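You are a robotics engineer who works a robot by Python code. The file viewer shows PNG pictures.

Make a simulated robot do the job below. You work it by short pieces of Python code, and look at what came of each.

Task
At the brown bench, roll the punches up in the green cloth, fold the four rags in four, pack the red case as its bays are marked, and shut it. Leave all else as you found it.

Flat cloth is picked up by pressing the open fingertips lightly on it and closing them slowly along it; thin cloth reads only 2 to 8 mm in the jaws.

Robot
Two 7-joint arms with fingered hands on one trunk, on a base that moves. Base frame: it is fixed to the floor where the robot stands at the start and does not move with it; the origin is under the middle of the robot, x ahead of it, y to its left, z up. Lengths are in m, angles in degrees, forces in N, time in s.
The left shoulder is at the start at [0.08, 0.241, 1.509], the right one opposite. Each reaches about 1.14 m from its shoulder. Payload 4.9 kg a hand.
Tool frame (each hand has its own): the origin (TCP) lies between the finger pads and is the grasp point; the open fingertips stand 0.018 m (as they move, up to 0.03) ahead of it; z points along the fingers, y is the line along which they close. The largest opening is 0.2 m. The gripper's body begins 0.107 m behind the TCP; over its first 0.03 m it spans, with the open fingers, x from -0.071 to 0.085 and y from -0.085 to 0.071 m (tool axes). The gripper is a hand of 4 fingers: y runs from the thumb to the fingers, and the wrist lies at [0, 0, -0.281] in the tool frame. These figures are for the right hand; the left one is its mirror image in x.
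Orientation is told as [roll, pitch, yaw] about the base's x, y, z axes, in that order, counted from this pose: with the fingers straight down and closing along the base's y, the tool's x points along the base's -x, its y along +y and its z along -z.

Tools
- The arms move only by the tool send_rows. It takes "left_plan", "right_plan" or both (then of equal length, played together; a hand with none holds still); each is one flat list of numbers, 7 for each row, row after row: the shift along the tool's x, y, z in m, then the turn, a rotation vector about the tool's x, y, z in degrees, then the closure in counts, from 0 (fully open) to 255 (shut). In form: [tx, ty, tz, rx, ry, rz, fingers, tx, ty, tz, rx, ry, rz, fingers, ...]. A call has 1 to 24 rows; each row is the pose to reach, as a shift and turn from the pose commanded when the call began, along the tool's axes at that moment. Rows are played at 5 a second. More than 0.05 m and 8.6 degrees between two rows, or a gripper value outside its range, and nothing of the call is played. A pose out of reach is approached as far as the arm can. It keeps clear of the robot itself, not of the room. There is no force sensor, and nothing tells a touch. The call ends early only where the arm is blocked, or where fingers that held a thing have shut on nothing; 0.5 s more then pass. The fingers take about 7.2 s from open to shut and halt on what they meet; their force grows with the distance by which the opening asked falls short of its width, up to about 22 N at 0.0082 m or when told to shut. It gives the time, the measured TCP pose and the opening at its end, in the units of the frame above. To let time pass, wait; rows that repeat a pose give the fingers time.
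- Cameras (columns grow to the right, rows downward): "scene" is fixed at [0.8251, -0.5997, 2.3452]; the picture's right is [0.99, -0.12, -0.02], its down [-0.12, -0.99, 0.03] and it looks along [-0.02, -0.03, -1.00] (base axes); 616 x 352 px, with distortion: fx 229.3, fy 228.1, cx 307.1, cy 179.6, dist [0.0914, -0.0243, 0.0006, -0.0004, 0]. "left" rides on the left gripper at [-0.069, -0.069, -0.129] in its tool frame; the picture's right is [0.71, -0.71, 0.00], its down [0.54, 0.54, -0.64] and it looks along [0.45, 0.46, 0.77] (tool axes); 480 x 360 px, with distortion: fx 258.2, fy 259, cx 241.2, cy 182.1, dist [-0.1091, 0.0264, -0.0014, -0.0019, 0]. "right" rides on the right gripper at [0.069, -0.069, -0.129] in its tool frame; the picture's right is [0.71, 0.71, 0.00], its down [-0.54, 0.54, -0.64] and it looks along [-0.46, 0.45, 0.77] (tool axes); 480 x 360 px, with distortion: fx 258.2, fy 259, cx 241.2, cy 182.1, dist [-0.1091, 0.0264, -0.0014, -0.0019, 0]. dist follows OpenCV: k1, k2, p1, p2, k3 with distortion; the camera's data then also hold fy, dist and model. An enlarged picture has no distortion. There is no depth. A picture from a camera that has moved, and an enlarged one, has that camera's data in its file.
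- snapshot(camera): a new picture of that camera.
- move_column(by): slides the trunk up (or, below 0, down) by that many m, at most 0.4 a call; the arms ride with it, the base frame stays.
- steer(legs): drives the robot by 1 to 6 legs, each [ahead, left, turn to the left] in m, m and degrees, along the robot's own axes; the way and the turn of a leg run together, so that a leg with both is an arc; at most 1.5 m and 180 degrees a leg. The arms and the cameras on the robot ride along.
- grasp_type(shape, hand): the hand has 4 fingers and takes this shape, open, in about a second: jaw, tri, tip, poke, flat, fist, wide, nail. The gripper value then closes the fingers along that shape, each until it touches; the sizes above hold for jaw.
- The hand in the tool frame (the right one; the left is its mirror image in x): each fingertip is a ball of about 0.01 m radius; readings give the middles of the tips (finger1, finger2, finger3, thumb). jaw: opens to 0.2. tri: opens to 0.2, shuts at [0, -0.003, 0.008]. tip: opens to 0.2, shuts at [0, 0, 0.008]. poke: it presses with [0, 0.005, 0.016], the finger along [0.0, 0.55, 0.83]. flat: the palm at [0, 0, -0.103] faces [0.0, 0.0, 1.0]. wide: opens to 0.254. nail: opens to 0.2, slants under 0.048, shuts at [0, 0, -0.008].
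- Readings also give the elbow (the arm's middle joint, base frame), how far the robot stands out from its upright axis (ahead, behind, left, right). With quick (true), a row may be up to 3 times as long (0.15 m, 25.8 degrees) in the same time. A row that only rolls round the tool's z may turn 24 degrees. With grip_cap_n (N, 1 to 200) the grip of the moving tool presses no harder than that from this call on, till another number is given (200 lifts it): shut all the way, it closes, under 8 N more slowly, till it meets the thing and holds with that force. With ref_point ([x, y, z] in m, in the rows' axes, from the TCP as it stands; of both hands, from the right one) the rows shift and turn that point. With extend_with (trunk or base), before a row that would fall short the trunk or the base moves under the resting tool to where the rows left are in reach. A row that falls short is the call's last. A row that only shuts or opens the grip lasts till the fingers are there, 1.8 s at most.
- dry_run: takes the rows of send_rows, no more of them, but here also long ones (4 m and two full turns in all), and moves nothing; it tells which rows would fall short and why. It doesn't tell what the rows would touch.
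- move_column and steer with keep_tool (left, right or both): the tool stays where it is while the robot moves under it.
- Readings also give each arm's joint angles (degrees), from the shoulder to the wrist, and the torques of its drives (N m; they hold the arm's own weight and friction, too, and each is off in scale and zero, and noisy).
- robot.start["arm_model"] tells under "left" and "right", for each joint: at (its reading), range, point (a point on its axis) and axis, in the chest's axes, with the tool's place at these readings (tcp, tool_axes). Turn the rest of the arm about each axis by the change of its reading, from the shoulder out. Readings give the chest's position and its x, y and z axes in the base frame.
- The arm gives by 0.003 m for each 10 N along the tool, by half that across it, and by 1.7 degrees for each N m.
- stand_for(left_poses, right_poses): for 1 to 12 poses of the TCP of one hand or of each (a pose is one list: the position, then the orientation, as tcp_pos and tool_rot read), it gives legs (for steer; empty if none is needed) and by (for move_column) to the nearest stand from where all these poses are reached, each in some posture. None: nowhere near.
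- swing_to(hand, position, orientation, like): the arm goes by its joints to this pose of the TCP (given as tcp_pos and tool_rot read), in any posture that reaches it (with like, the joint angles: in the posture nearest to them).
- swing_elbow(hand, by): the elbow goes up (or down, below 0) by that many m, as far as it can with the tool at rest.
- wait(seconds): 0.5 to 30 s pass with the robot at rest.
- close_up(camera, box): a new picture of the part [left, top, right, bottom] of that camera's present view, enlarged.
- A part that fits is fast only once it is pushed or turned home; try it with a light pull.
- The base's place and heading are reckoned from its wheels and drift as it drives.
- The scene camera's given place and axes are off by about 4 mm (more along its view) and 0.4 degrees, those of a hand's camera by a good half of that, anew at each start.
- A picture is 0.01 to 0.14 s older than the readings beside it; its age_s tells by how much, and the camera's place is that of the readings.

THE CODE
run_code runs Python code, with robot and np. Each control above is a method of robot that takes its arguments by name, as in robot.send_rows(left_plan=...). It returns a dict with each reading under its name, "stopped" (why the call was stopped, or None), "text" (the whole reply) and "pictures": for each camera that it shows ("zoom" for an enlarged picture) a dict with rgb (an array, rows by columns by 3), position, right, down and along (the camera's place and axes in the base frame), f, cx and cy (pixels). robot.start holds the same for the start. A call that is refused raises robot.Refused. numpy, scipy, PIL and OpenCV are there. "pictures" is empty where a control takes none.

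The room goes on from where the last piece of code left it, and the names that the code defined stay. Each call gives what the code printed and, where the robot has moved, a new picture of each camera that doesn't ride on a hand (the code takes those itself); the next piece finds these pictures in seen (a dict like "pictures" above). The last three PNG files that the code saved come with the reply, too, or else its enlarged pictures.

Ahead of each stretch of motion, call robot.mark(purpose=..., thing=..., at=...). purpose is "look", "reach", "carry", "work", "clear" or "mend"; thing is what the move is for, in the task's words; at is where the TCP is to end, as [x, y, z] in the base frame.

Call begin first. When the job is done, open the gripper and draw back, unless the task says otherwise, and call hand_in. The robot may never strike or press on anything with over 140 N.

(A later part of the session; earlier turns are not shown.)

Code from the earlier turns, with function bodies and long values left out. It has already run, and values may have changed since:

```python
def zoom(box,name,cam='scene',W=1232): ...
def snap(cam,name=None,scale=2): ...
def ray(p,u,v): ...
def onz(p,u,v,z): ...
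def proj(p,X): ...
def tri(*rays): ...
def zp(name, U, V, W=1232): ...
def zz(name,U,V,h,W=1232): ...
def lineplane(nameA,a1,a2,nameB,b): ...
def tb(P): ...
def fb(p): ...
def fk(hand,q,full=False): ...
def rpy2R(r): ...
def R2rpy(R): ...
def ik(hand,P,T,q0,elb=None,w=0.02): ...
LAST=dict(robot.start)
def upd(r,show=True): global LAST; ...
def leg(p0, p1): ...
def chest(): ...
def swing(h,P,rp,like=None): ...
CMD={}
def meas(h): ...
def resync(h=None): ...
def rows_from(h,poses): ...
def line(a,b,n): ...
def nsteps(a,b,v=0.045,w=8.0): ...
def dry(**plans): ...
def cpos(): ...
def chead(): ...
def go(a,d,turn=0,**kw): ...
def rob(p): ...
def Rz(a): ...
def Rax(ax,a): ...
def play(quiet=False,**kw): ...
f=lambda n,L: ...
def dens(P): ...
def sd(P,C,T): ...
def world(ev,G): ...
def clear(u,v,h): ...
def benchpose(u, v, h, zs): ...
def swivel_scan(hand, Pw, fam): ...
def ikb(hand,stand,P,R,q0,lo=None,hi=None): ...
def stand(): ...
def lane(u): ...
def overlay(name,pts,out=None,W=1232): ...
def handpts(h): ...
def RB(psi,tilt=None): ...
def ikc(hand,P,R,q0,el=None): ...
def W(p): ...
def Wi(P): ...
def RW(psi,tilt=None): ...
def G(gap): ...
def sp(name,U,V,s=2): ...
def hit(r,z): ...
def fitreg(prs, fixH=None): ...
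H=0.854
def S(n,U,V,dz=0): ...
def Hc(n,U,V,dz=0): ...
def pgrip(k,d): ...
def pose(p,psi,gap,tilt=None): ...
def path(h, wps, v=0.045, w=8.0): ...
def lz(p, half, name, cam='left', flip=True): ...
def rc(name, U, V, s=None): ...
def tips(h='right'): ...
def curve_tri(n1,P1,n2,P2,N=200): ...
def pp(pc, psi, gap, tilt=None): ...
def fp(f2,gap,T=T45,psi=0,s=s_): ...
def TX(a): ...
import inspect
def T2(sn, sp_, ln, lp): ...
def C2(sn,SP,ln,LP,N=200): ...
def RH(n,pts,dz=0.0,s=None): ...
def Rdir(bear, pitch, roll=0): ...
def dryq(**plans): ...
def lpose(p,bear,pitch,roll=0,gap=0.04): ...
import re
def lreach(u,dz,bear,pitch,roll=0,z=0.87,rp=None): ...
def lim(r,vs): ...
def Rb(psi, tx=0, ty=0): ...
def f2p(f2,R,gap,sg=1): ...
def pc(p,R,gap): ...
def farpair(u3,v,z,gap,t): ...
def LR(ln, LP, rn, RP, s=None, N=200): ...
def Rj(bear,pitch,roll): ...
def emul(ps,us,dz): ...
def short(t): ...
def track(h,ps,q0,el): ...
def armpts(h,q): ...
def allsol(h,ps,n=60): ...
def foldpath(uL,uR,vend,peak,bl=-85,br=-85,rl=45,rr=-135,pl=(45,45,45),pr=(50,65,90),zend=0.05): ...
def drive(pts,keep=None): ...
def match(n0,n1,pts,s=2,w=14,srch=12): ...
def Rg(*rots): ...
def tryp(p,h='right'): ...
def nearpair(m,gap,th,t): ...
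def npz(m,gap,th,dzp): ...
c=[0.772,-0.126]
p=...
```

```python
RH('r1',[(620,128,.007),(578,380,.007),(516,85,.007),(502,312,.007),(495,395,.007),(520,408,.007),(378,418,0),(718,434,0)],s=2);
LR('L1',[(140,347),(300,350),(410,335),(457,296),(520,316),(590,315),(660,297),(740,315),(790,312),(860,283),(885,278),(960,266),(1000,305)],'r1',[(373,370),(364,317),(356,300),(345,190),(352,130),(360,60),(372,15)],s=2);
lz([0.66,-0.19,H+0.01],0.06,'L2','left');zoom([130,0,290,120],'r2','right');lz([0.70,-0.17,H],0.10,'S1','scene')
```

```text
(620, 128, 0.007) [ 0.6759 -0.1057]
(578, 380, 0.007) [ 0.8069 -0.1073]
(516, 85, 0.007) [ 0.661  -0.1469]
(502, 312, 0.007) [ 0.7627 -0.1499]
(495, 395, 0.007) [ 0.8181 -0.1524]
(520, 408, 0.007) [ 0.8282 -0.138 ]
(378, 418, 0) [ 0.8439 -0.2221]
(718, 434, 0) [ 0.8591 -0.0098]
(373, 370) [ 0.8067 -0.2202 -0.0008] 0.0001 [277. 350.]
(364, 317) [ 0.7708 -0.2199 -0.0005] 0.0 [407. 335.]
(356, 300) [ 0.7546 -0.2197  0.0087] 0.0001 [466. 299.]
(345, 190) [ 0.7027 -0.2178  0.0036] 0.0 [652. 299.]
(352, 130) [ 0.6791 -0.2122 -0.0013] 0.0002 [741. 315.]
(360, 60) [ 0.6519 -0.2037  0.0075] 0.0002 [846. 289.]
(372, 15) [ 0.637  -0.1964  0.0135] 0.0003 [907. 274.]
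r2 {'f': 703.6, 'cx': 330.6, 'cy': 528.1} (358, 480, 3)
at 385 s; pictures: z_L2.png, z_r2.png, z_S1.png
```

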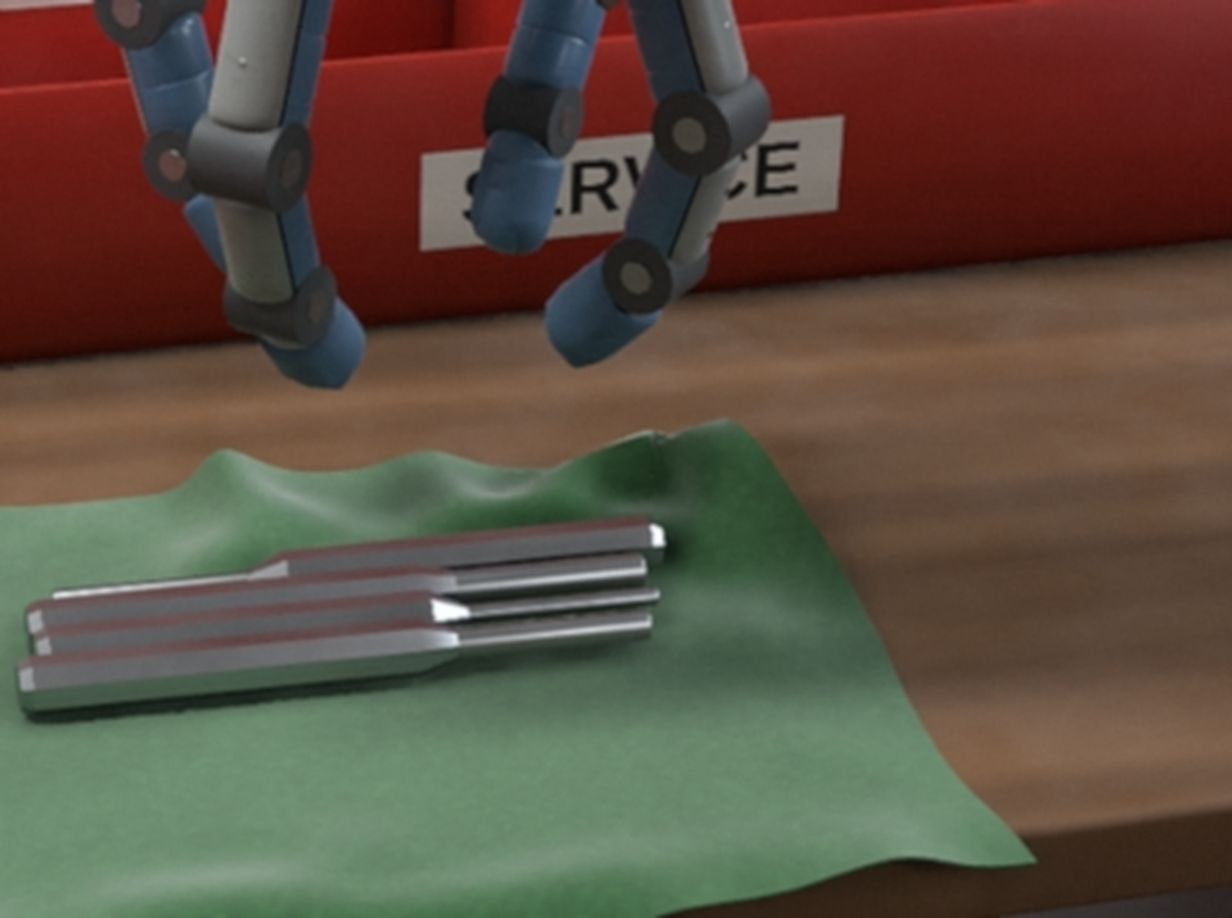

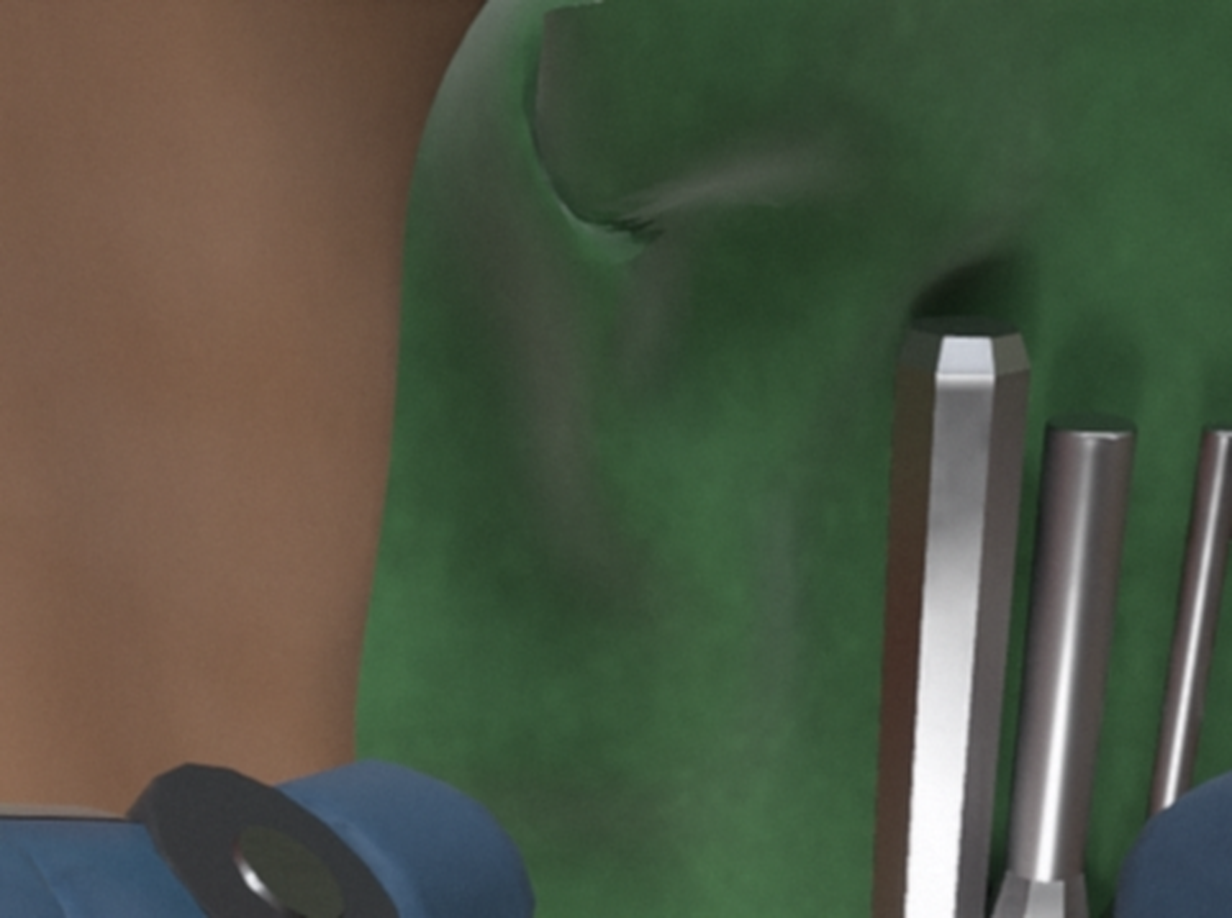

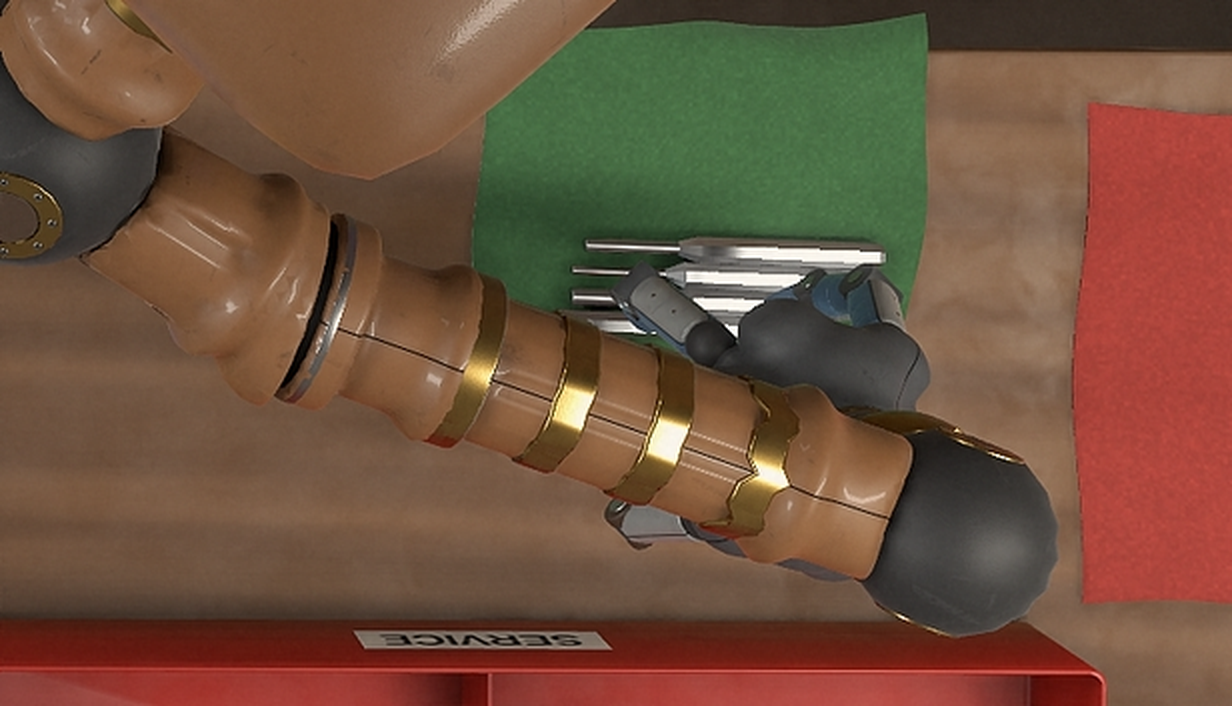

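```python
def farp(m,gap,th,t):
    a=(gap/2+0.0095)/np.sqrt(2);R=Rg(('z',th),('x',t),('z',-45));n=Rz(th)@Rax([1,0,0],t)@[0,1,0]
    return pc(np.array(m)+a*n,R,gap)
robot.mark(purpose='work',thing='far flap of the green cloth',at=W([0.725,-0.04,0.915]).tolist())
p=path('right',[(farp([0.70,-0.228,0.905],0.139,-9,16),12),(farp([0.70,-0.230,0.870],0.139,-9,16),3),(farp([0.70,-0.229,0.8622],0.139,-9,16),2),(farp([0.702,-0.200,0.8625],0.139,-8,16),7)])
if tryp(p+[farp([0.725,-0.095,0.884],0.19,0,12)]):play(right=p)
lz([0.74,-0.14,H+0.01],0.14,'L1','left');snap('right','r1')
```

```text
right t 390.0 tcp [ 0.7279 -0.1443  0.8855] err [ 0.9 -0.7 -0.1] gap 0.138 q [-5.8, -49.8, 79.2, 96.0, 63.6, -91.6, -67.9]
at 390 s; pictures: scene, z_L1.png, s_r1.png
```

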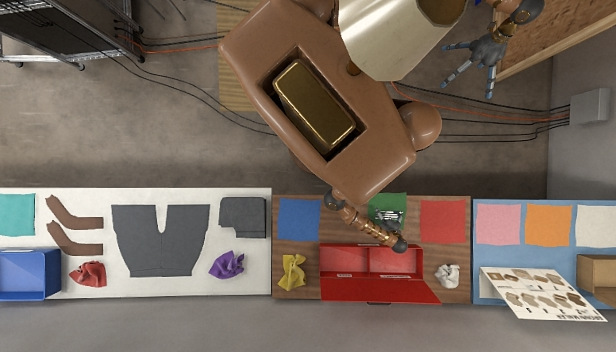

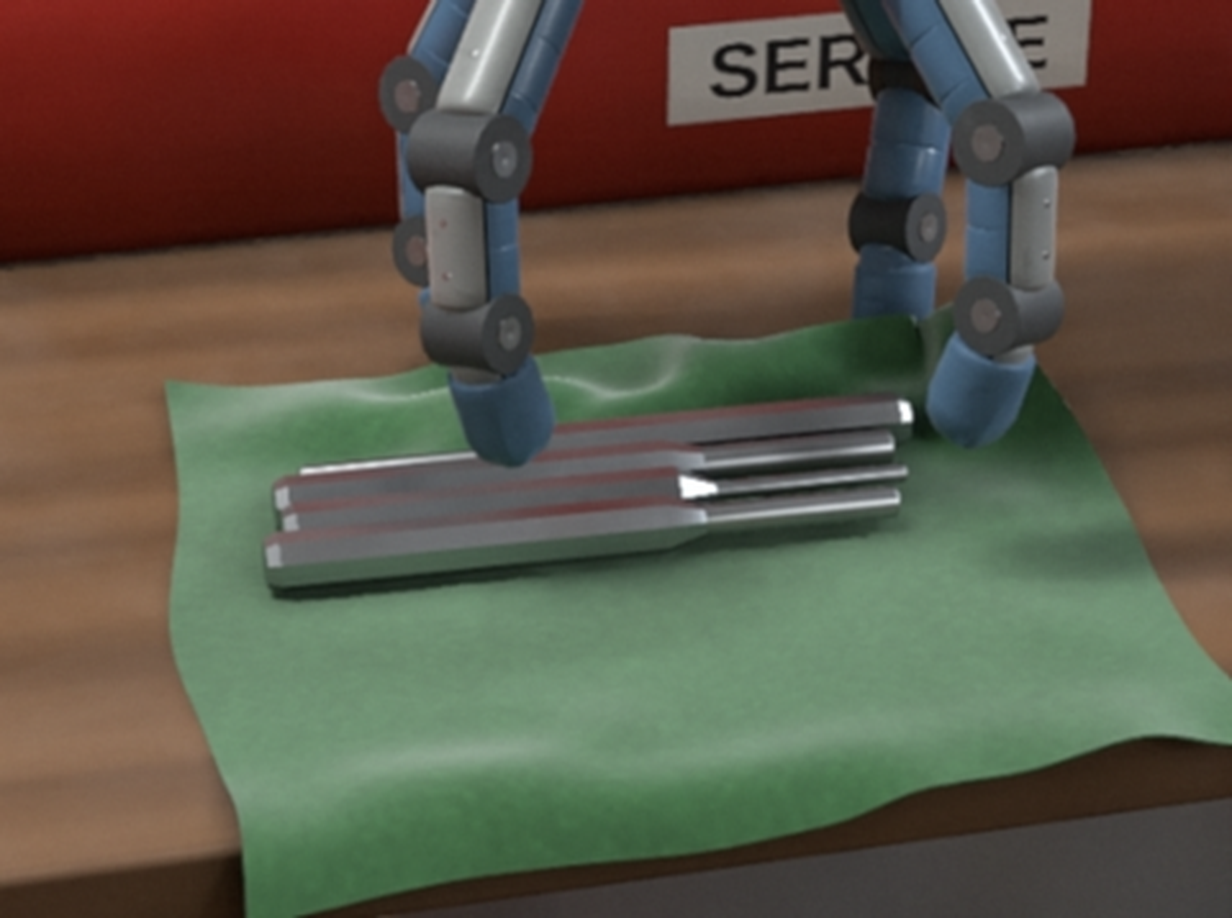

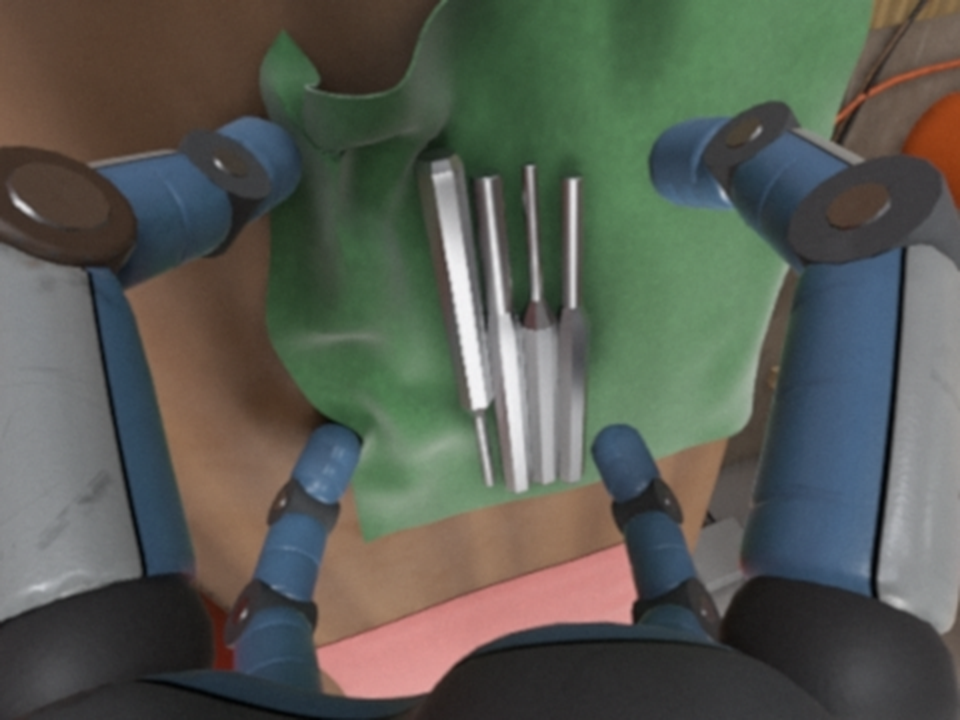

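```python
p=path('right',[(farp([0.703,-0.193,0.874],0.139,-7,16),3),(farp([0.704,-0.182,0.886],0.139,-5,17),3),(farp([0.706,-0.165,0.893],0.139,-3,18),3)])
if tryp(p):play(right=p)
lz([0.74,-0.14,H+0.01],0.14,'L1','left');snap('right','r1')
```

```text
right t 392.3 tcp [ 0.7271 -0.1092  0.9173] err [ 0.6 -0.1 -0.6] gap 0.138 q [-4.0, -51.1, 77.8, 102.6, 66.2, -95.4, -67.9]
at 392 s; pictures: scene, z_L1.png, s_r1.png
```

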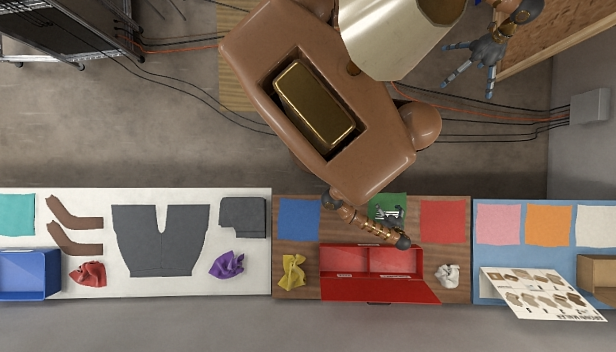

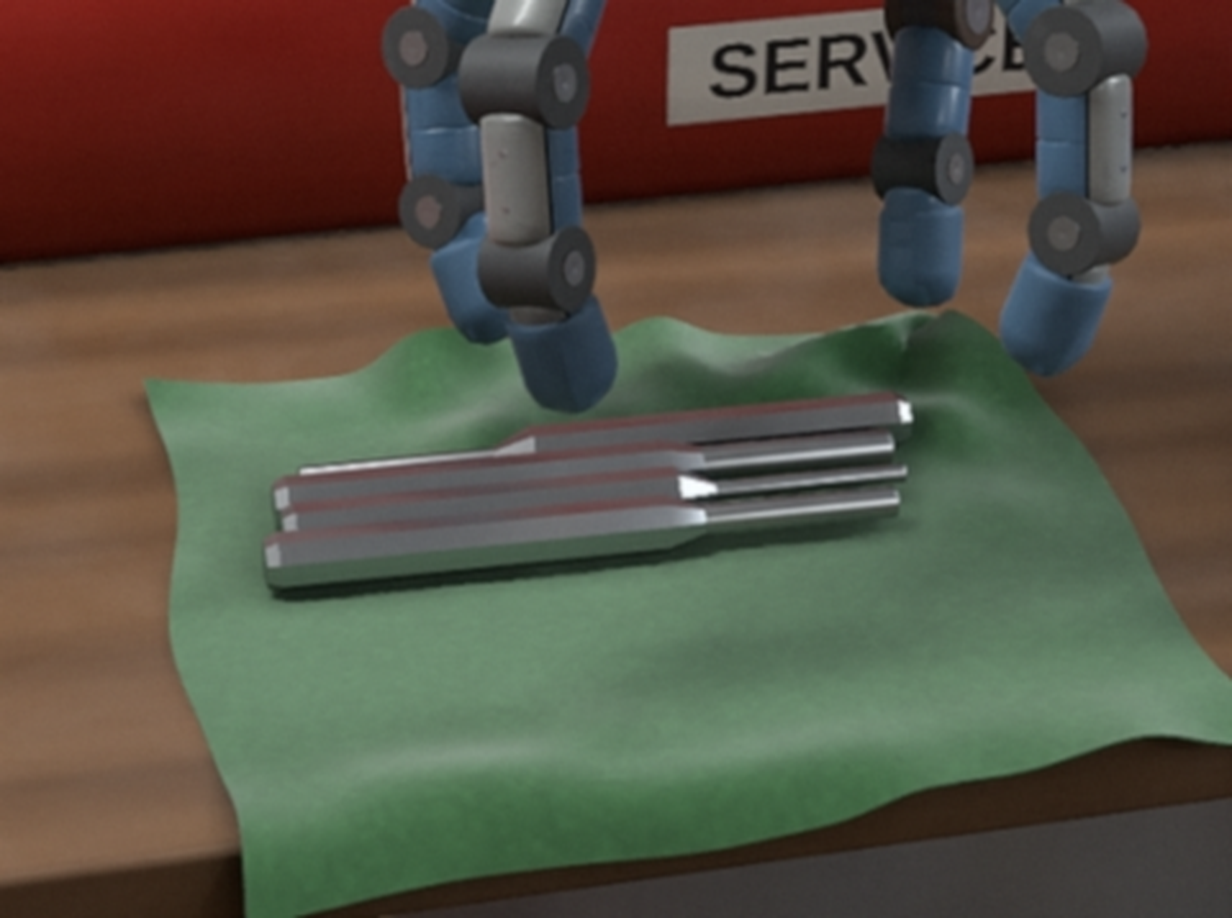

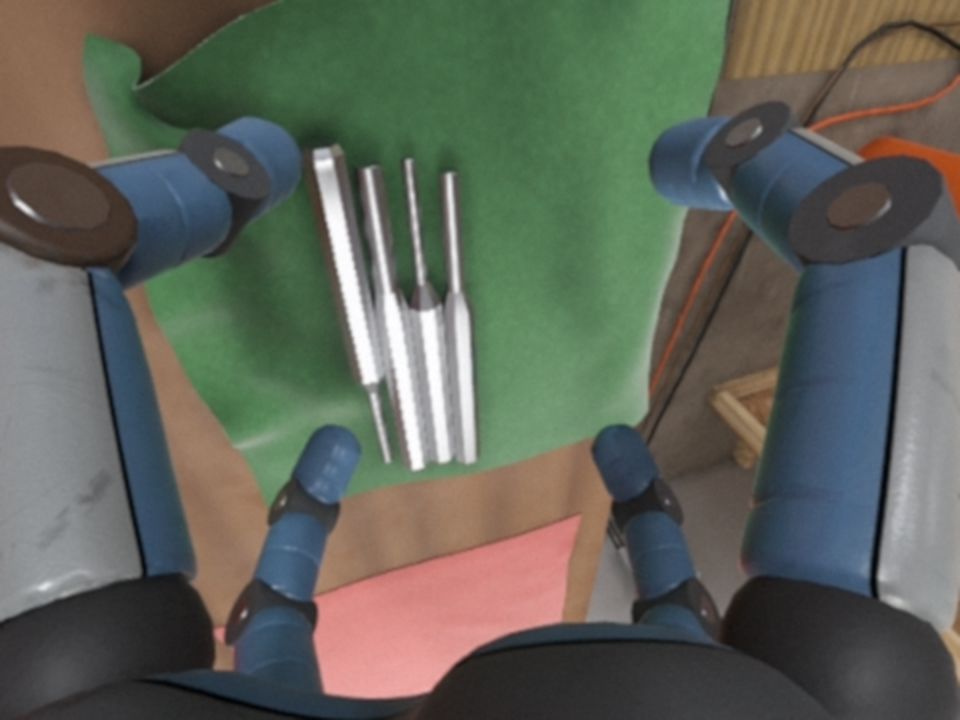

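```python
robot.mark(purpose='mend',thing='far corner of the green cloth',at=W([0.808,-0.202,0.865]).tolist())
p=path('right',[(farp([0.79,-0.205,0.895],0.09,0,16),9),(farp([0.794,-0.210,0.868],0.088,0,16),3),(farp([0.794,-0.210,0.8585],0.088,0,16),2),(farp([0.802,-0.210,0.857],0.045,0,17),8),(farp([0.805,-0.210,0.856],0.022,0,10),4),(farp([0.807,-0.210,0.8555],0.0,0,4),5)])
if tryp(p):play(right=p,grip_cap_n=14);print(np.array(LAST['right_fingertips'])*1000)
robot.mark(purpose='work',thing='far flap of the green cloth',at=W([0.81,-0.12,H+0.04]).tolist())
p=path('right',[(pc([0.807,-0.200,0.872],Rb(-45,2),0),2),(pc([0.808,-0.185,0.890],Rb(-45,-3),0),2)])
play(right=p)
lz([0.76,-0.14,H+0.01],0.14,'L1','left');snap('right','r1')
```

```text
STOPPED: stopped in row 16 (right hand): the held thing left the tool; the commanded pose is now the measured one
chest axes: [[0.8173, 0.5762, -0.0021], [-0.5762, 0.8173, 0.0022], [0.003, -0.0006, 1.0]]
stopped in row 16 (right hand): the held thing left the tool; the commanded pose is now the measured one
right t 396.7 tcp [ 0.8152 -0.1739  0.8789] err [0. 0. 0.] gap 0.0768 q [-23.1, -51.2, 85.6, 84.0, 65.8, -90.2, -72.7]
[[ 47.9   0.5   8.2]
 [  0.4  48.4   7.9]
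 [-48.2   1.2   8.5]
 [ -0.5 -46.4   7.4]]
right t 398.0 tcp [ 0.8247 -0.1796  0.8957] err [-1.1 -0.2 -2.3] gap 0.0435 q [-17.8, -51.8, 78.1, 99.8, 47.6, -86.1, -59.8]
at 399 s; pictures: scene, z_L1.png, s_r1.png
```

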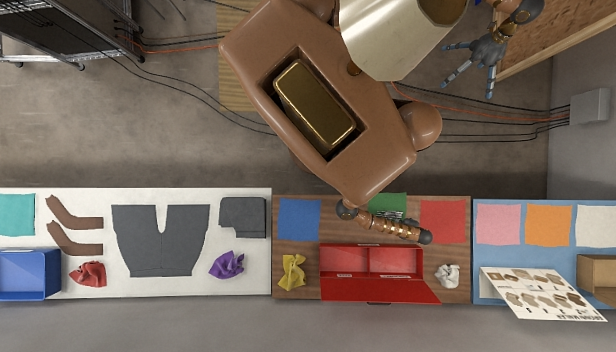

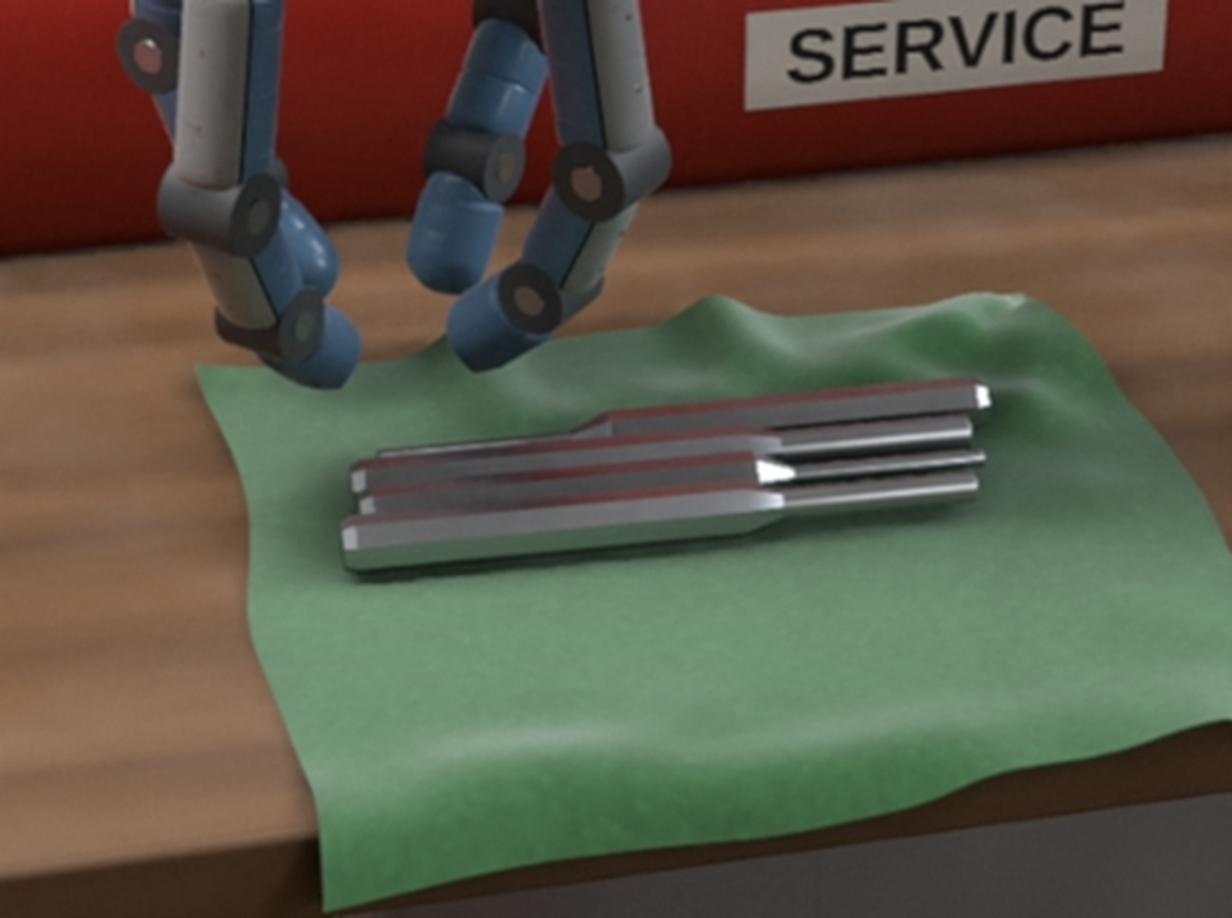

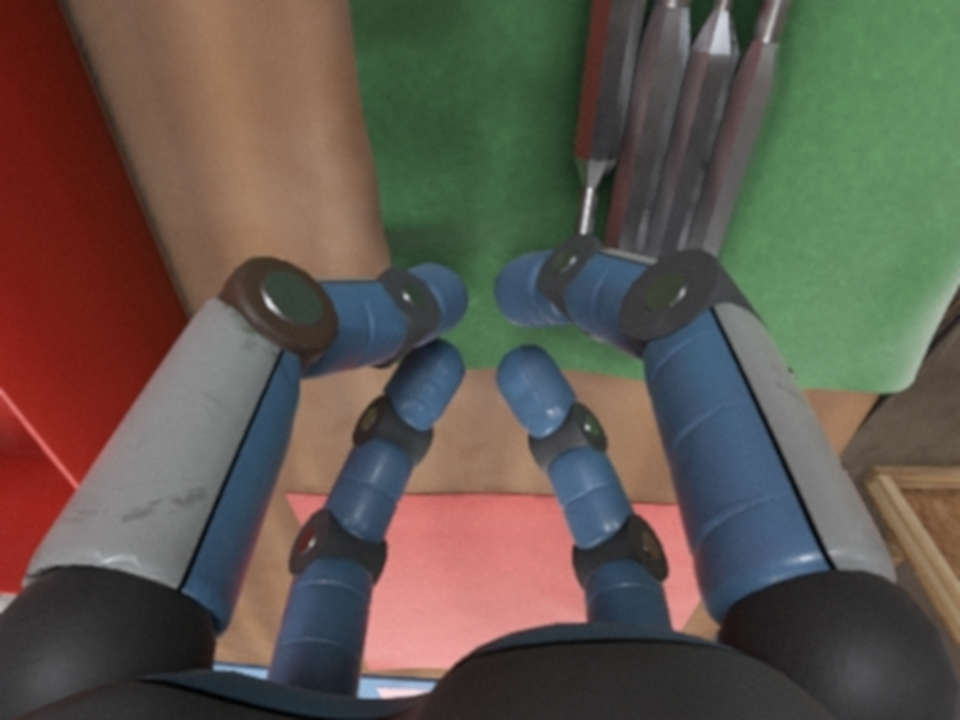

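```python
class Halt(Exception):pass
def play(quiet=False,resume=False,**kw):
    plans={h:list(kw.pop(h)) for h in('left','right') if h in kw}
    n=max(len(p) for p in plans.values())
    for h in plans:plans[h]=plans[h]+[plans[h][-1]]*(n-len(plans[h]))
    i=0;nres=0
    while i<n:
        k=int(np.ceil((n-i)/24));j=i+int(np.ceil((n-i)/k))
        r=upd(robot.send_rows(**{h+'_plan':rows_from(h,p[i:j]) for h,p in plans.items()},**kw))
        for h,p in plans.items():CMD[h]=[np.array(p[j-1][0]),np.array(p[j-1][1]),p[j-1][2]]
        if r['stopped'] or 'short' in r['text']:
            print(r['text'][r['text'].find('chest axes'):].split('\n',1)[-1]);resync()
            if resume and r['stopped'] and 'left the tool' in r['stopped'] and nres<4:
                row=int(re.search(r'row (\d+)',r['stopped']).group(1));i=min(i+row-1,n-1);nres+=1;continue
            raise Halt(r['stopped'])
        i=j
    if not quiet:
        for h in plans:
            print(h,'t',r['time_s'],'tcp',Wi(np.array(r[h+'_tcp_pos'])).round(4),'err',((np.array(r[h+'_tcp_pos'])-CMD[h][0])*1000).round(1),'gap',r[h+'_finger_gap'],'q',r[h+'_joint angles'])
    return r
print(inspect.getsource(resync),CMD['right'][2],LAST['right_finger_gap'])
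robot.mark(purpose='mend',thing='far corner of the green cloth',at=W([0.808,-0.202,0.865]).tolist())
p=path('right',[(farp([0.80,-0.205,0.888],0.066,0,17),9),(farp([0.803,-0.210,0.868],0.066,0,17),2),(farp([0.803,-0.210,0.8585],0.066,0,17),2)])
play(right=p);print(np.array(LAST['right_fingertips'])*1000)
p=path('right',[(farp([0.805,-0.210,0.857],0.042,0,17),5),(farp([0.806,-0.210,0.856],0.022,0,10),4),(farp([0.807,-0.210,0.8555],0.0,0,4),5)])
play(right=p,resume=True);print(np.array(LAST['right_fingertips'])*1000)
lz([0.80,-0.19,H+0.01],0.08,'L1','left');zoom([160,110,340,245],'r2','right')
```

```text
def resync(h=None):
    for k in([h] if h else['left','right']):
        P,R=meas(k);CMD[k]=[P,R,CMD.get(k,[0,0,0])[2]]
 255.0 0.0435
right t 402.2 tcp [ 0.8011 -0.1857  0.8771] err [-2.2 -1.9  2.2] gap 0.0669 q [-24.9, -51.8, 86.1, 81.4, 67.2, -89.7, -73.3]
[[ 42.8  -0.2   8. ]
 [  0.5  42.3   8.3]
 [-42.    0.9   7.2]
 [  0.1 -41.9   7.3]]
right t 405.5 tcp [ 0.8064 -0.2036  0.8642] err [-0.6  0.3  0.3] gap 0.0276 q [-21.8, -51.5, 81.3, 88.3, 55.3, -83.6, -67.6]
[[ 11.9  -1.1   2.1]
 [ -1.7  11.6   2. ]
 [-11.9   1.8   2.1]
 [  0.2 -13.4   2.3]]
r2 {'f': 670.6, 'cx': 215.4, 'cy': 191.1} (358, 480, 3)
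at 406 s; pictures: scene, z_L1.png, z_r2.png
```

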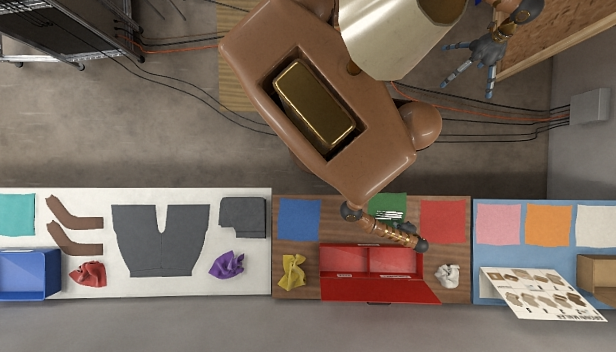

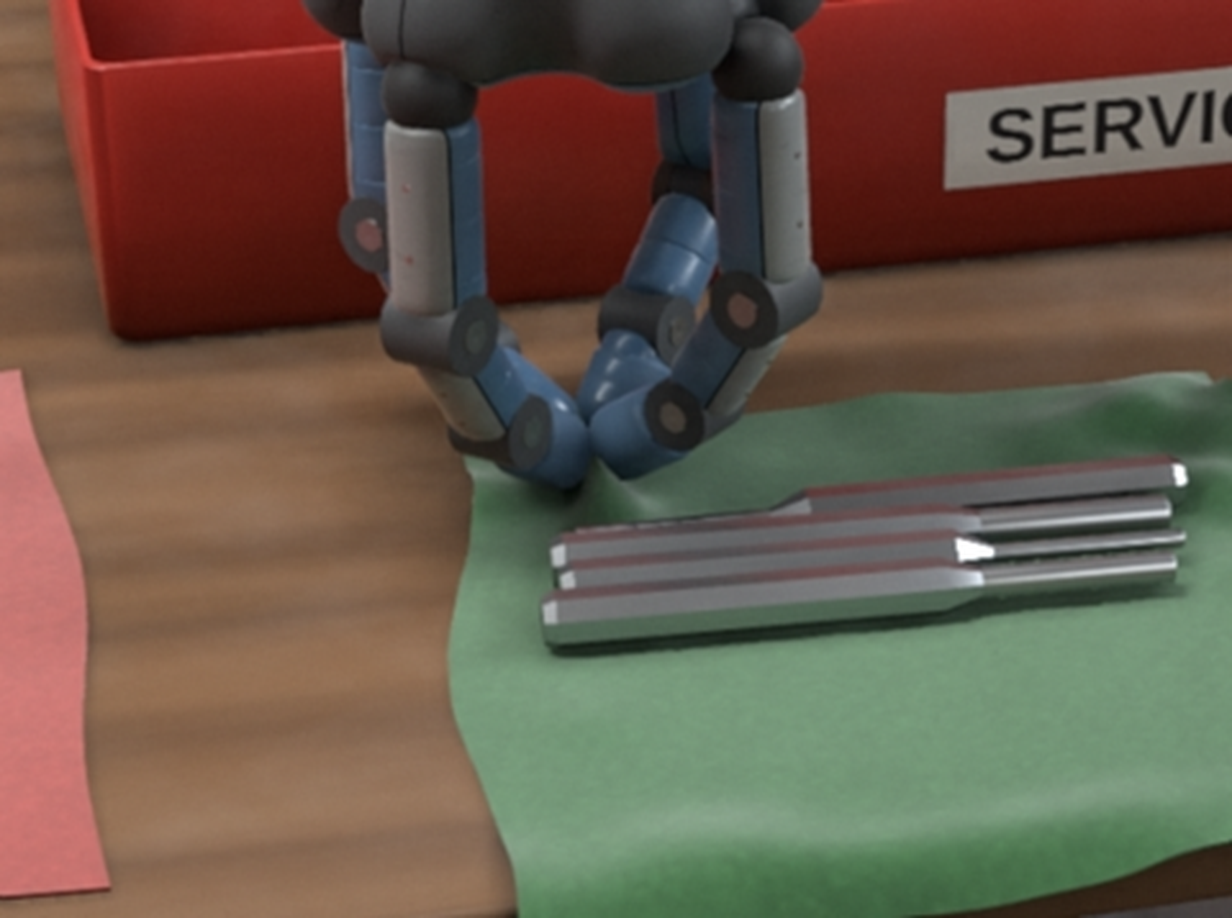

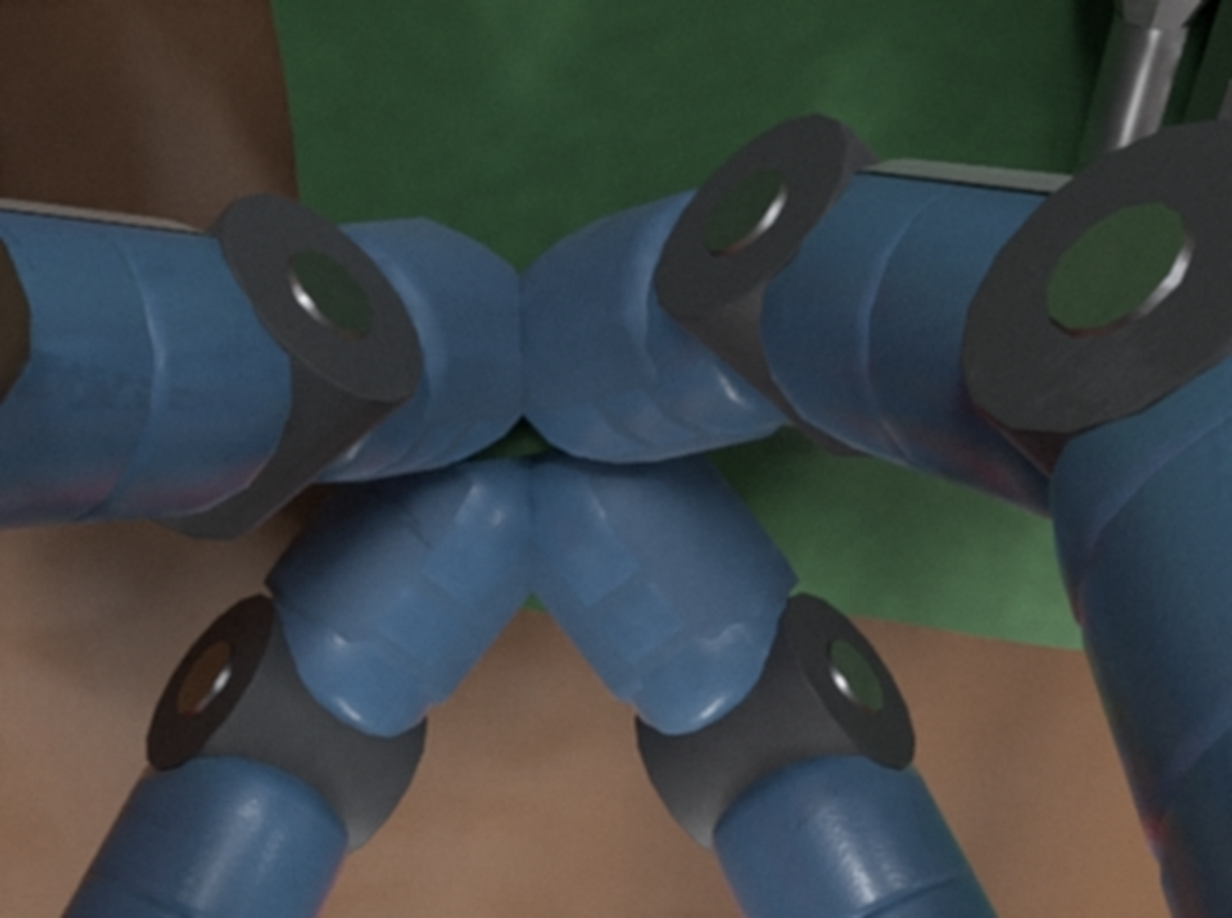

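```python
robot.mark(purpose='work',thing='far flap of the green cloth',at=W([0.81,-0.12,H+0.04]).tolist())
p=path('right',[(pc([0.807,-0.199,0.872],Rb(-45,2),0),2),(pc([0.808,-0.183,0.888],Rb(-45,-2),0),2),(pc([0.809,-0.160,0.896],Rb(-45,-8),0),2)])
play(right=p)
lz([0.77,-0.14,H+0.01],0.13,'L1','left');snap('right','r1')
```

```text
right t 407.2 tcp [ 0.8088 -0.1593  0.9018] err [-0.3 -0.4 -2.1] gap 0.0183 q [-15.3, -51.1, 73.7, 106.7, 40.6, -87.0, -54.2]
at 407 s; pictures: scene, z_L1.png, s_r1.png
```

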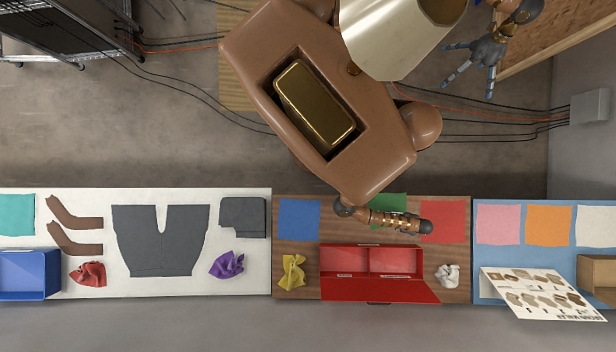

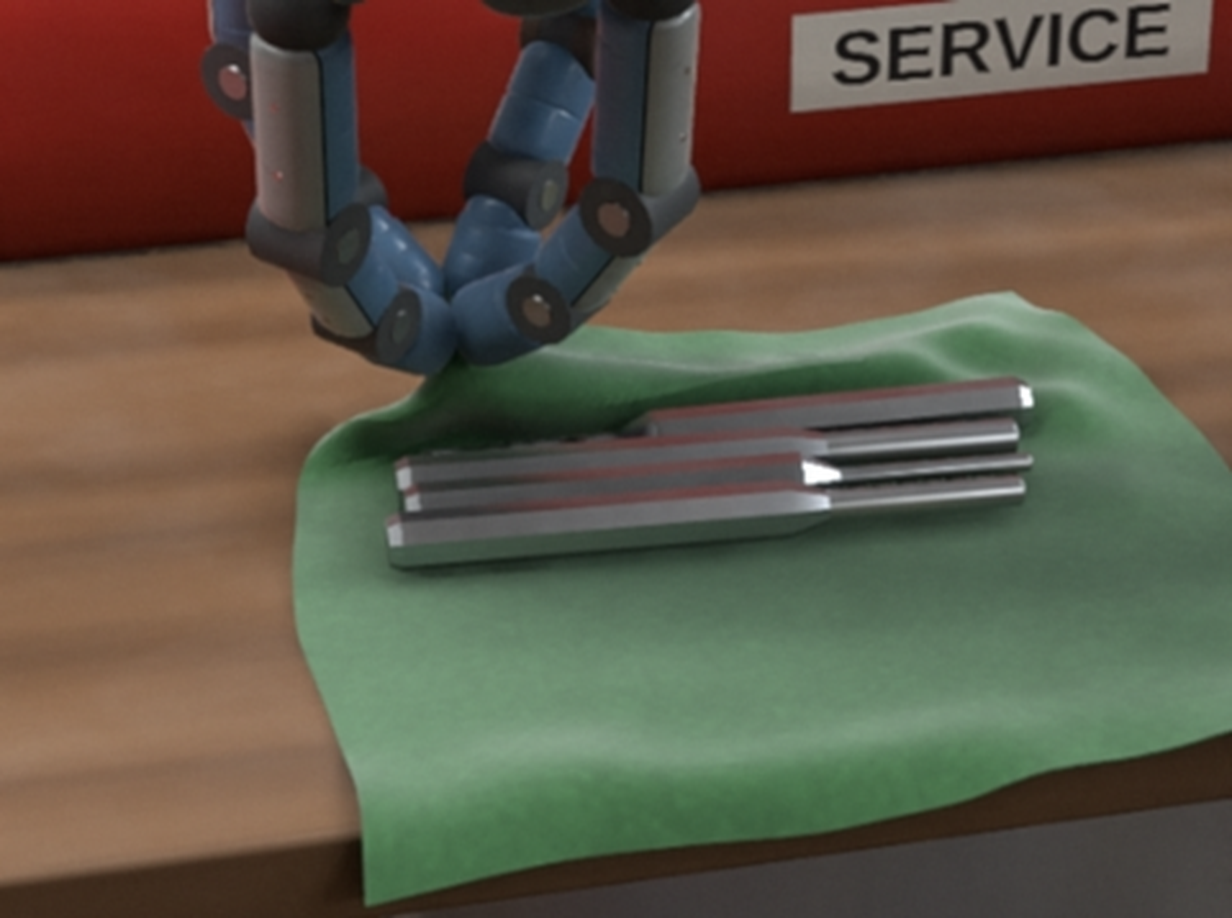

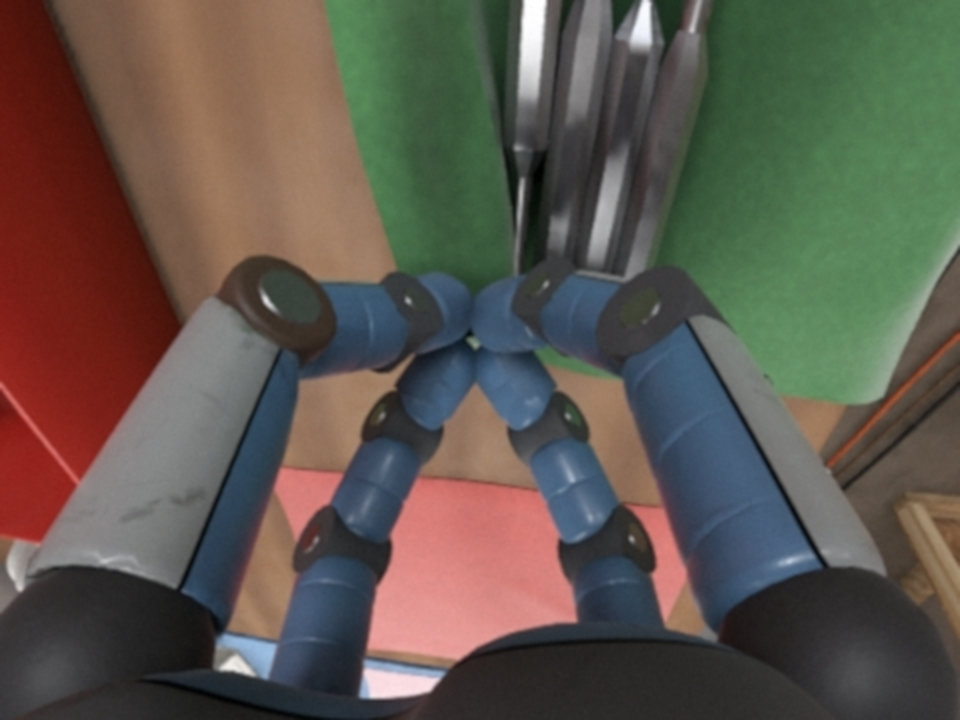

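```python
lz([0.74,-0.12,H],0.2,'a1','scene'); lz([0.74,-0.12,H],0.18,'a2','left'); snap('right','a3')
print(LAST['right_finger_gap'], Wi(np.array(LAST['right_tcp_pos'])))
```

```text
0.0183 [ 0.8088 -0.1593  0.9018]
at 407 s; pictures: z_a1.png, z_a2.png, s_a3.png
```

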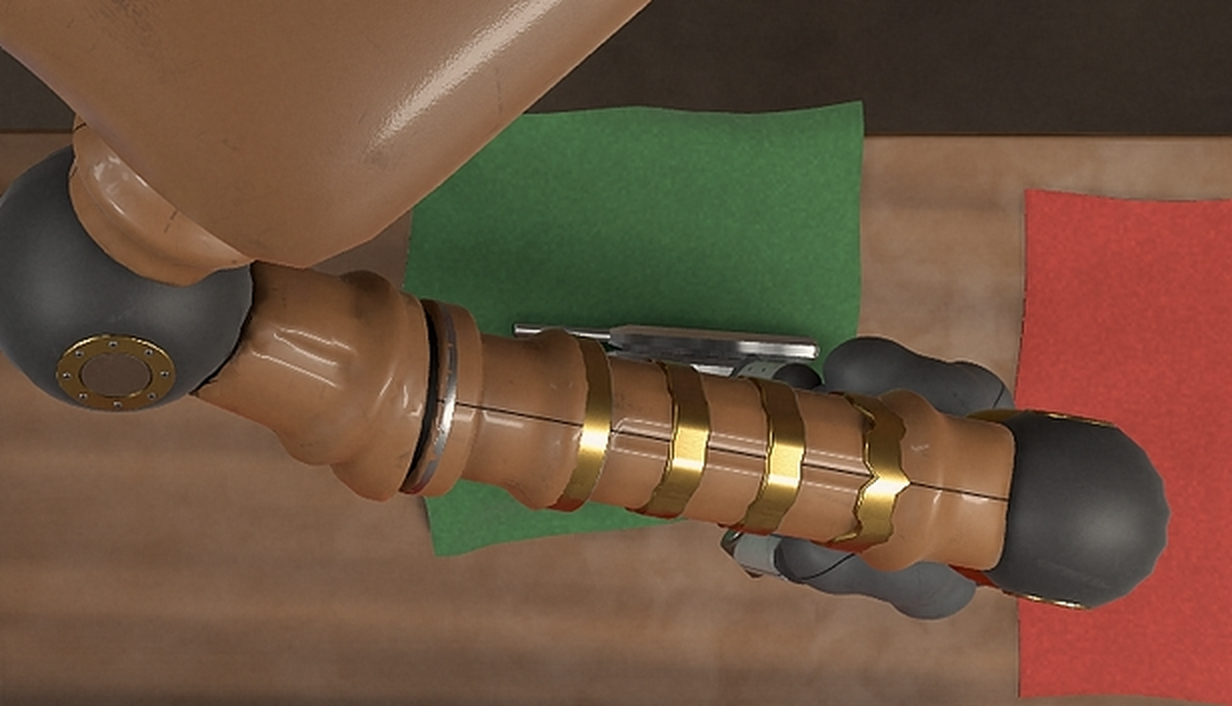

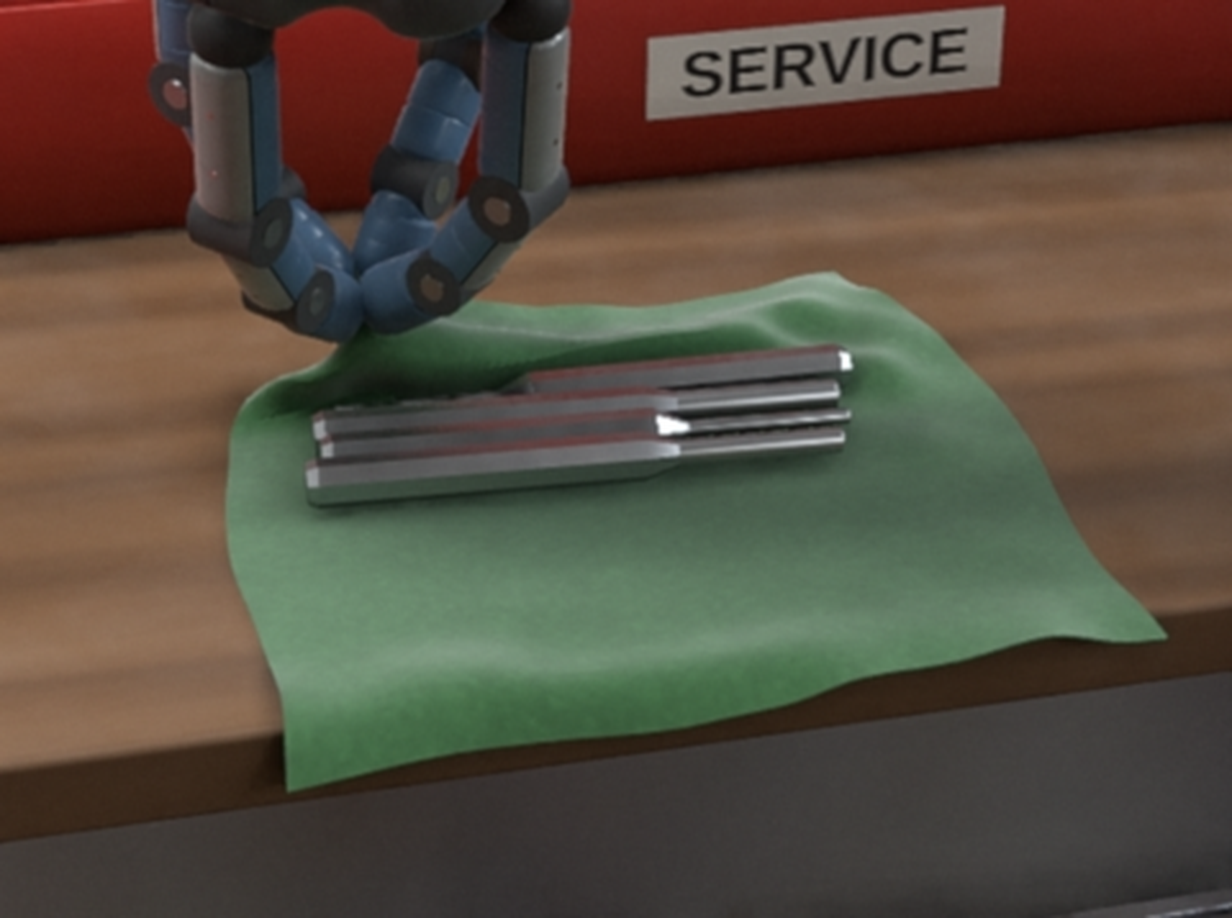

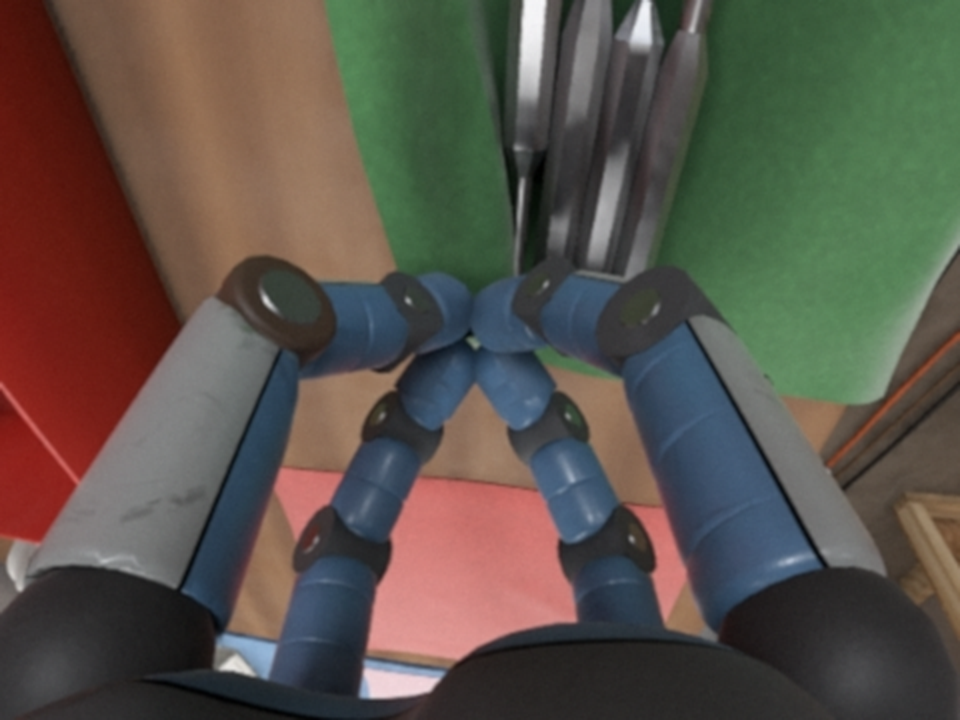

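```python
robot.mark(purpose='work',thing='green cloth: far flap over the punches',at=list(W([0.81,-0.127,H+0.036])))
p=path('right',[(pc([0.809,-0.145,H+0.040],Rb(-45,-14),0),2),(pc([0.809,-0.127,H+0.031],Rb(-45,-22),0),3)])
if tryp(p): play(right=p,grip_cap_n=14)
lz([0.74,-0.12,H],0.16,'a2','left'); snap('right','a3')
```

```text
right t 408.9 tcp [ 0.8085 -0.1239  0.8901] err [-0.5  0.2 -2.3] gap 0.0156 q [-12.4, -49.5, 61.7, 114.8, 20.2, -87.6, -42.6]
at 409 s; pictures: scene, z_a2.png, s_a3.png
```

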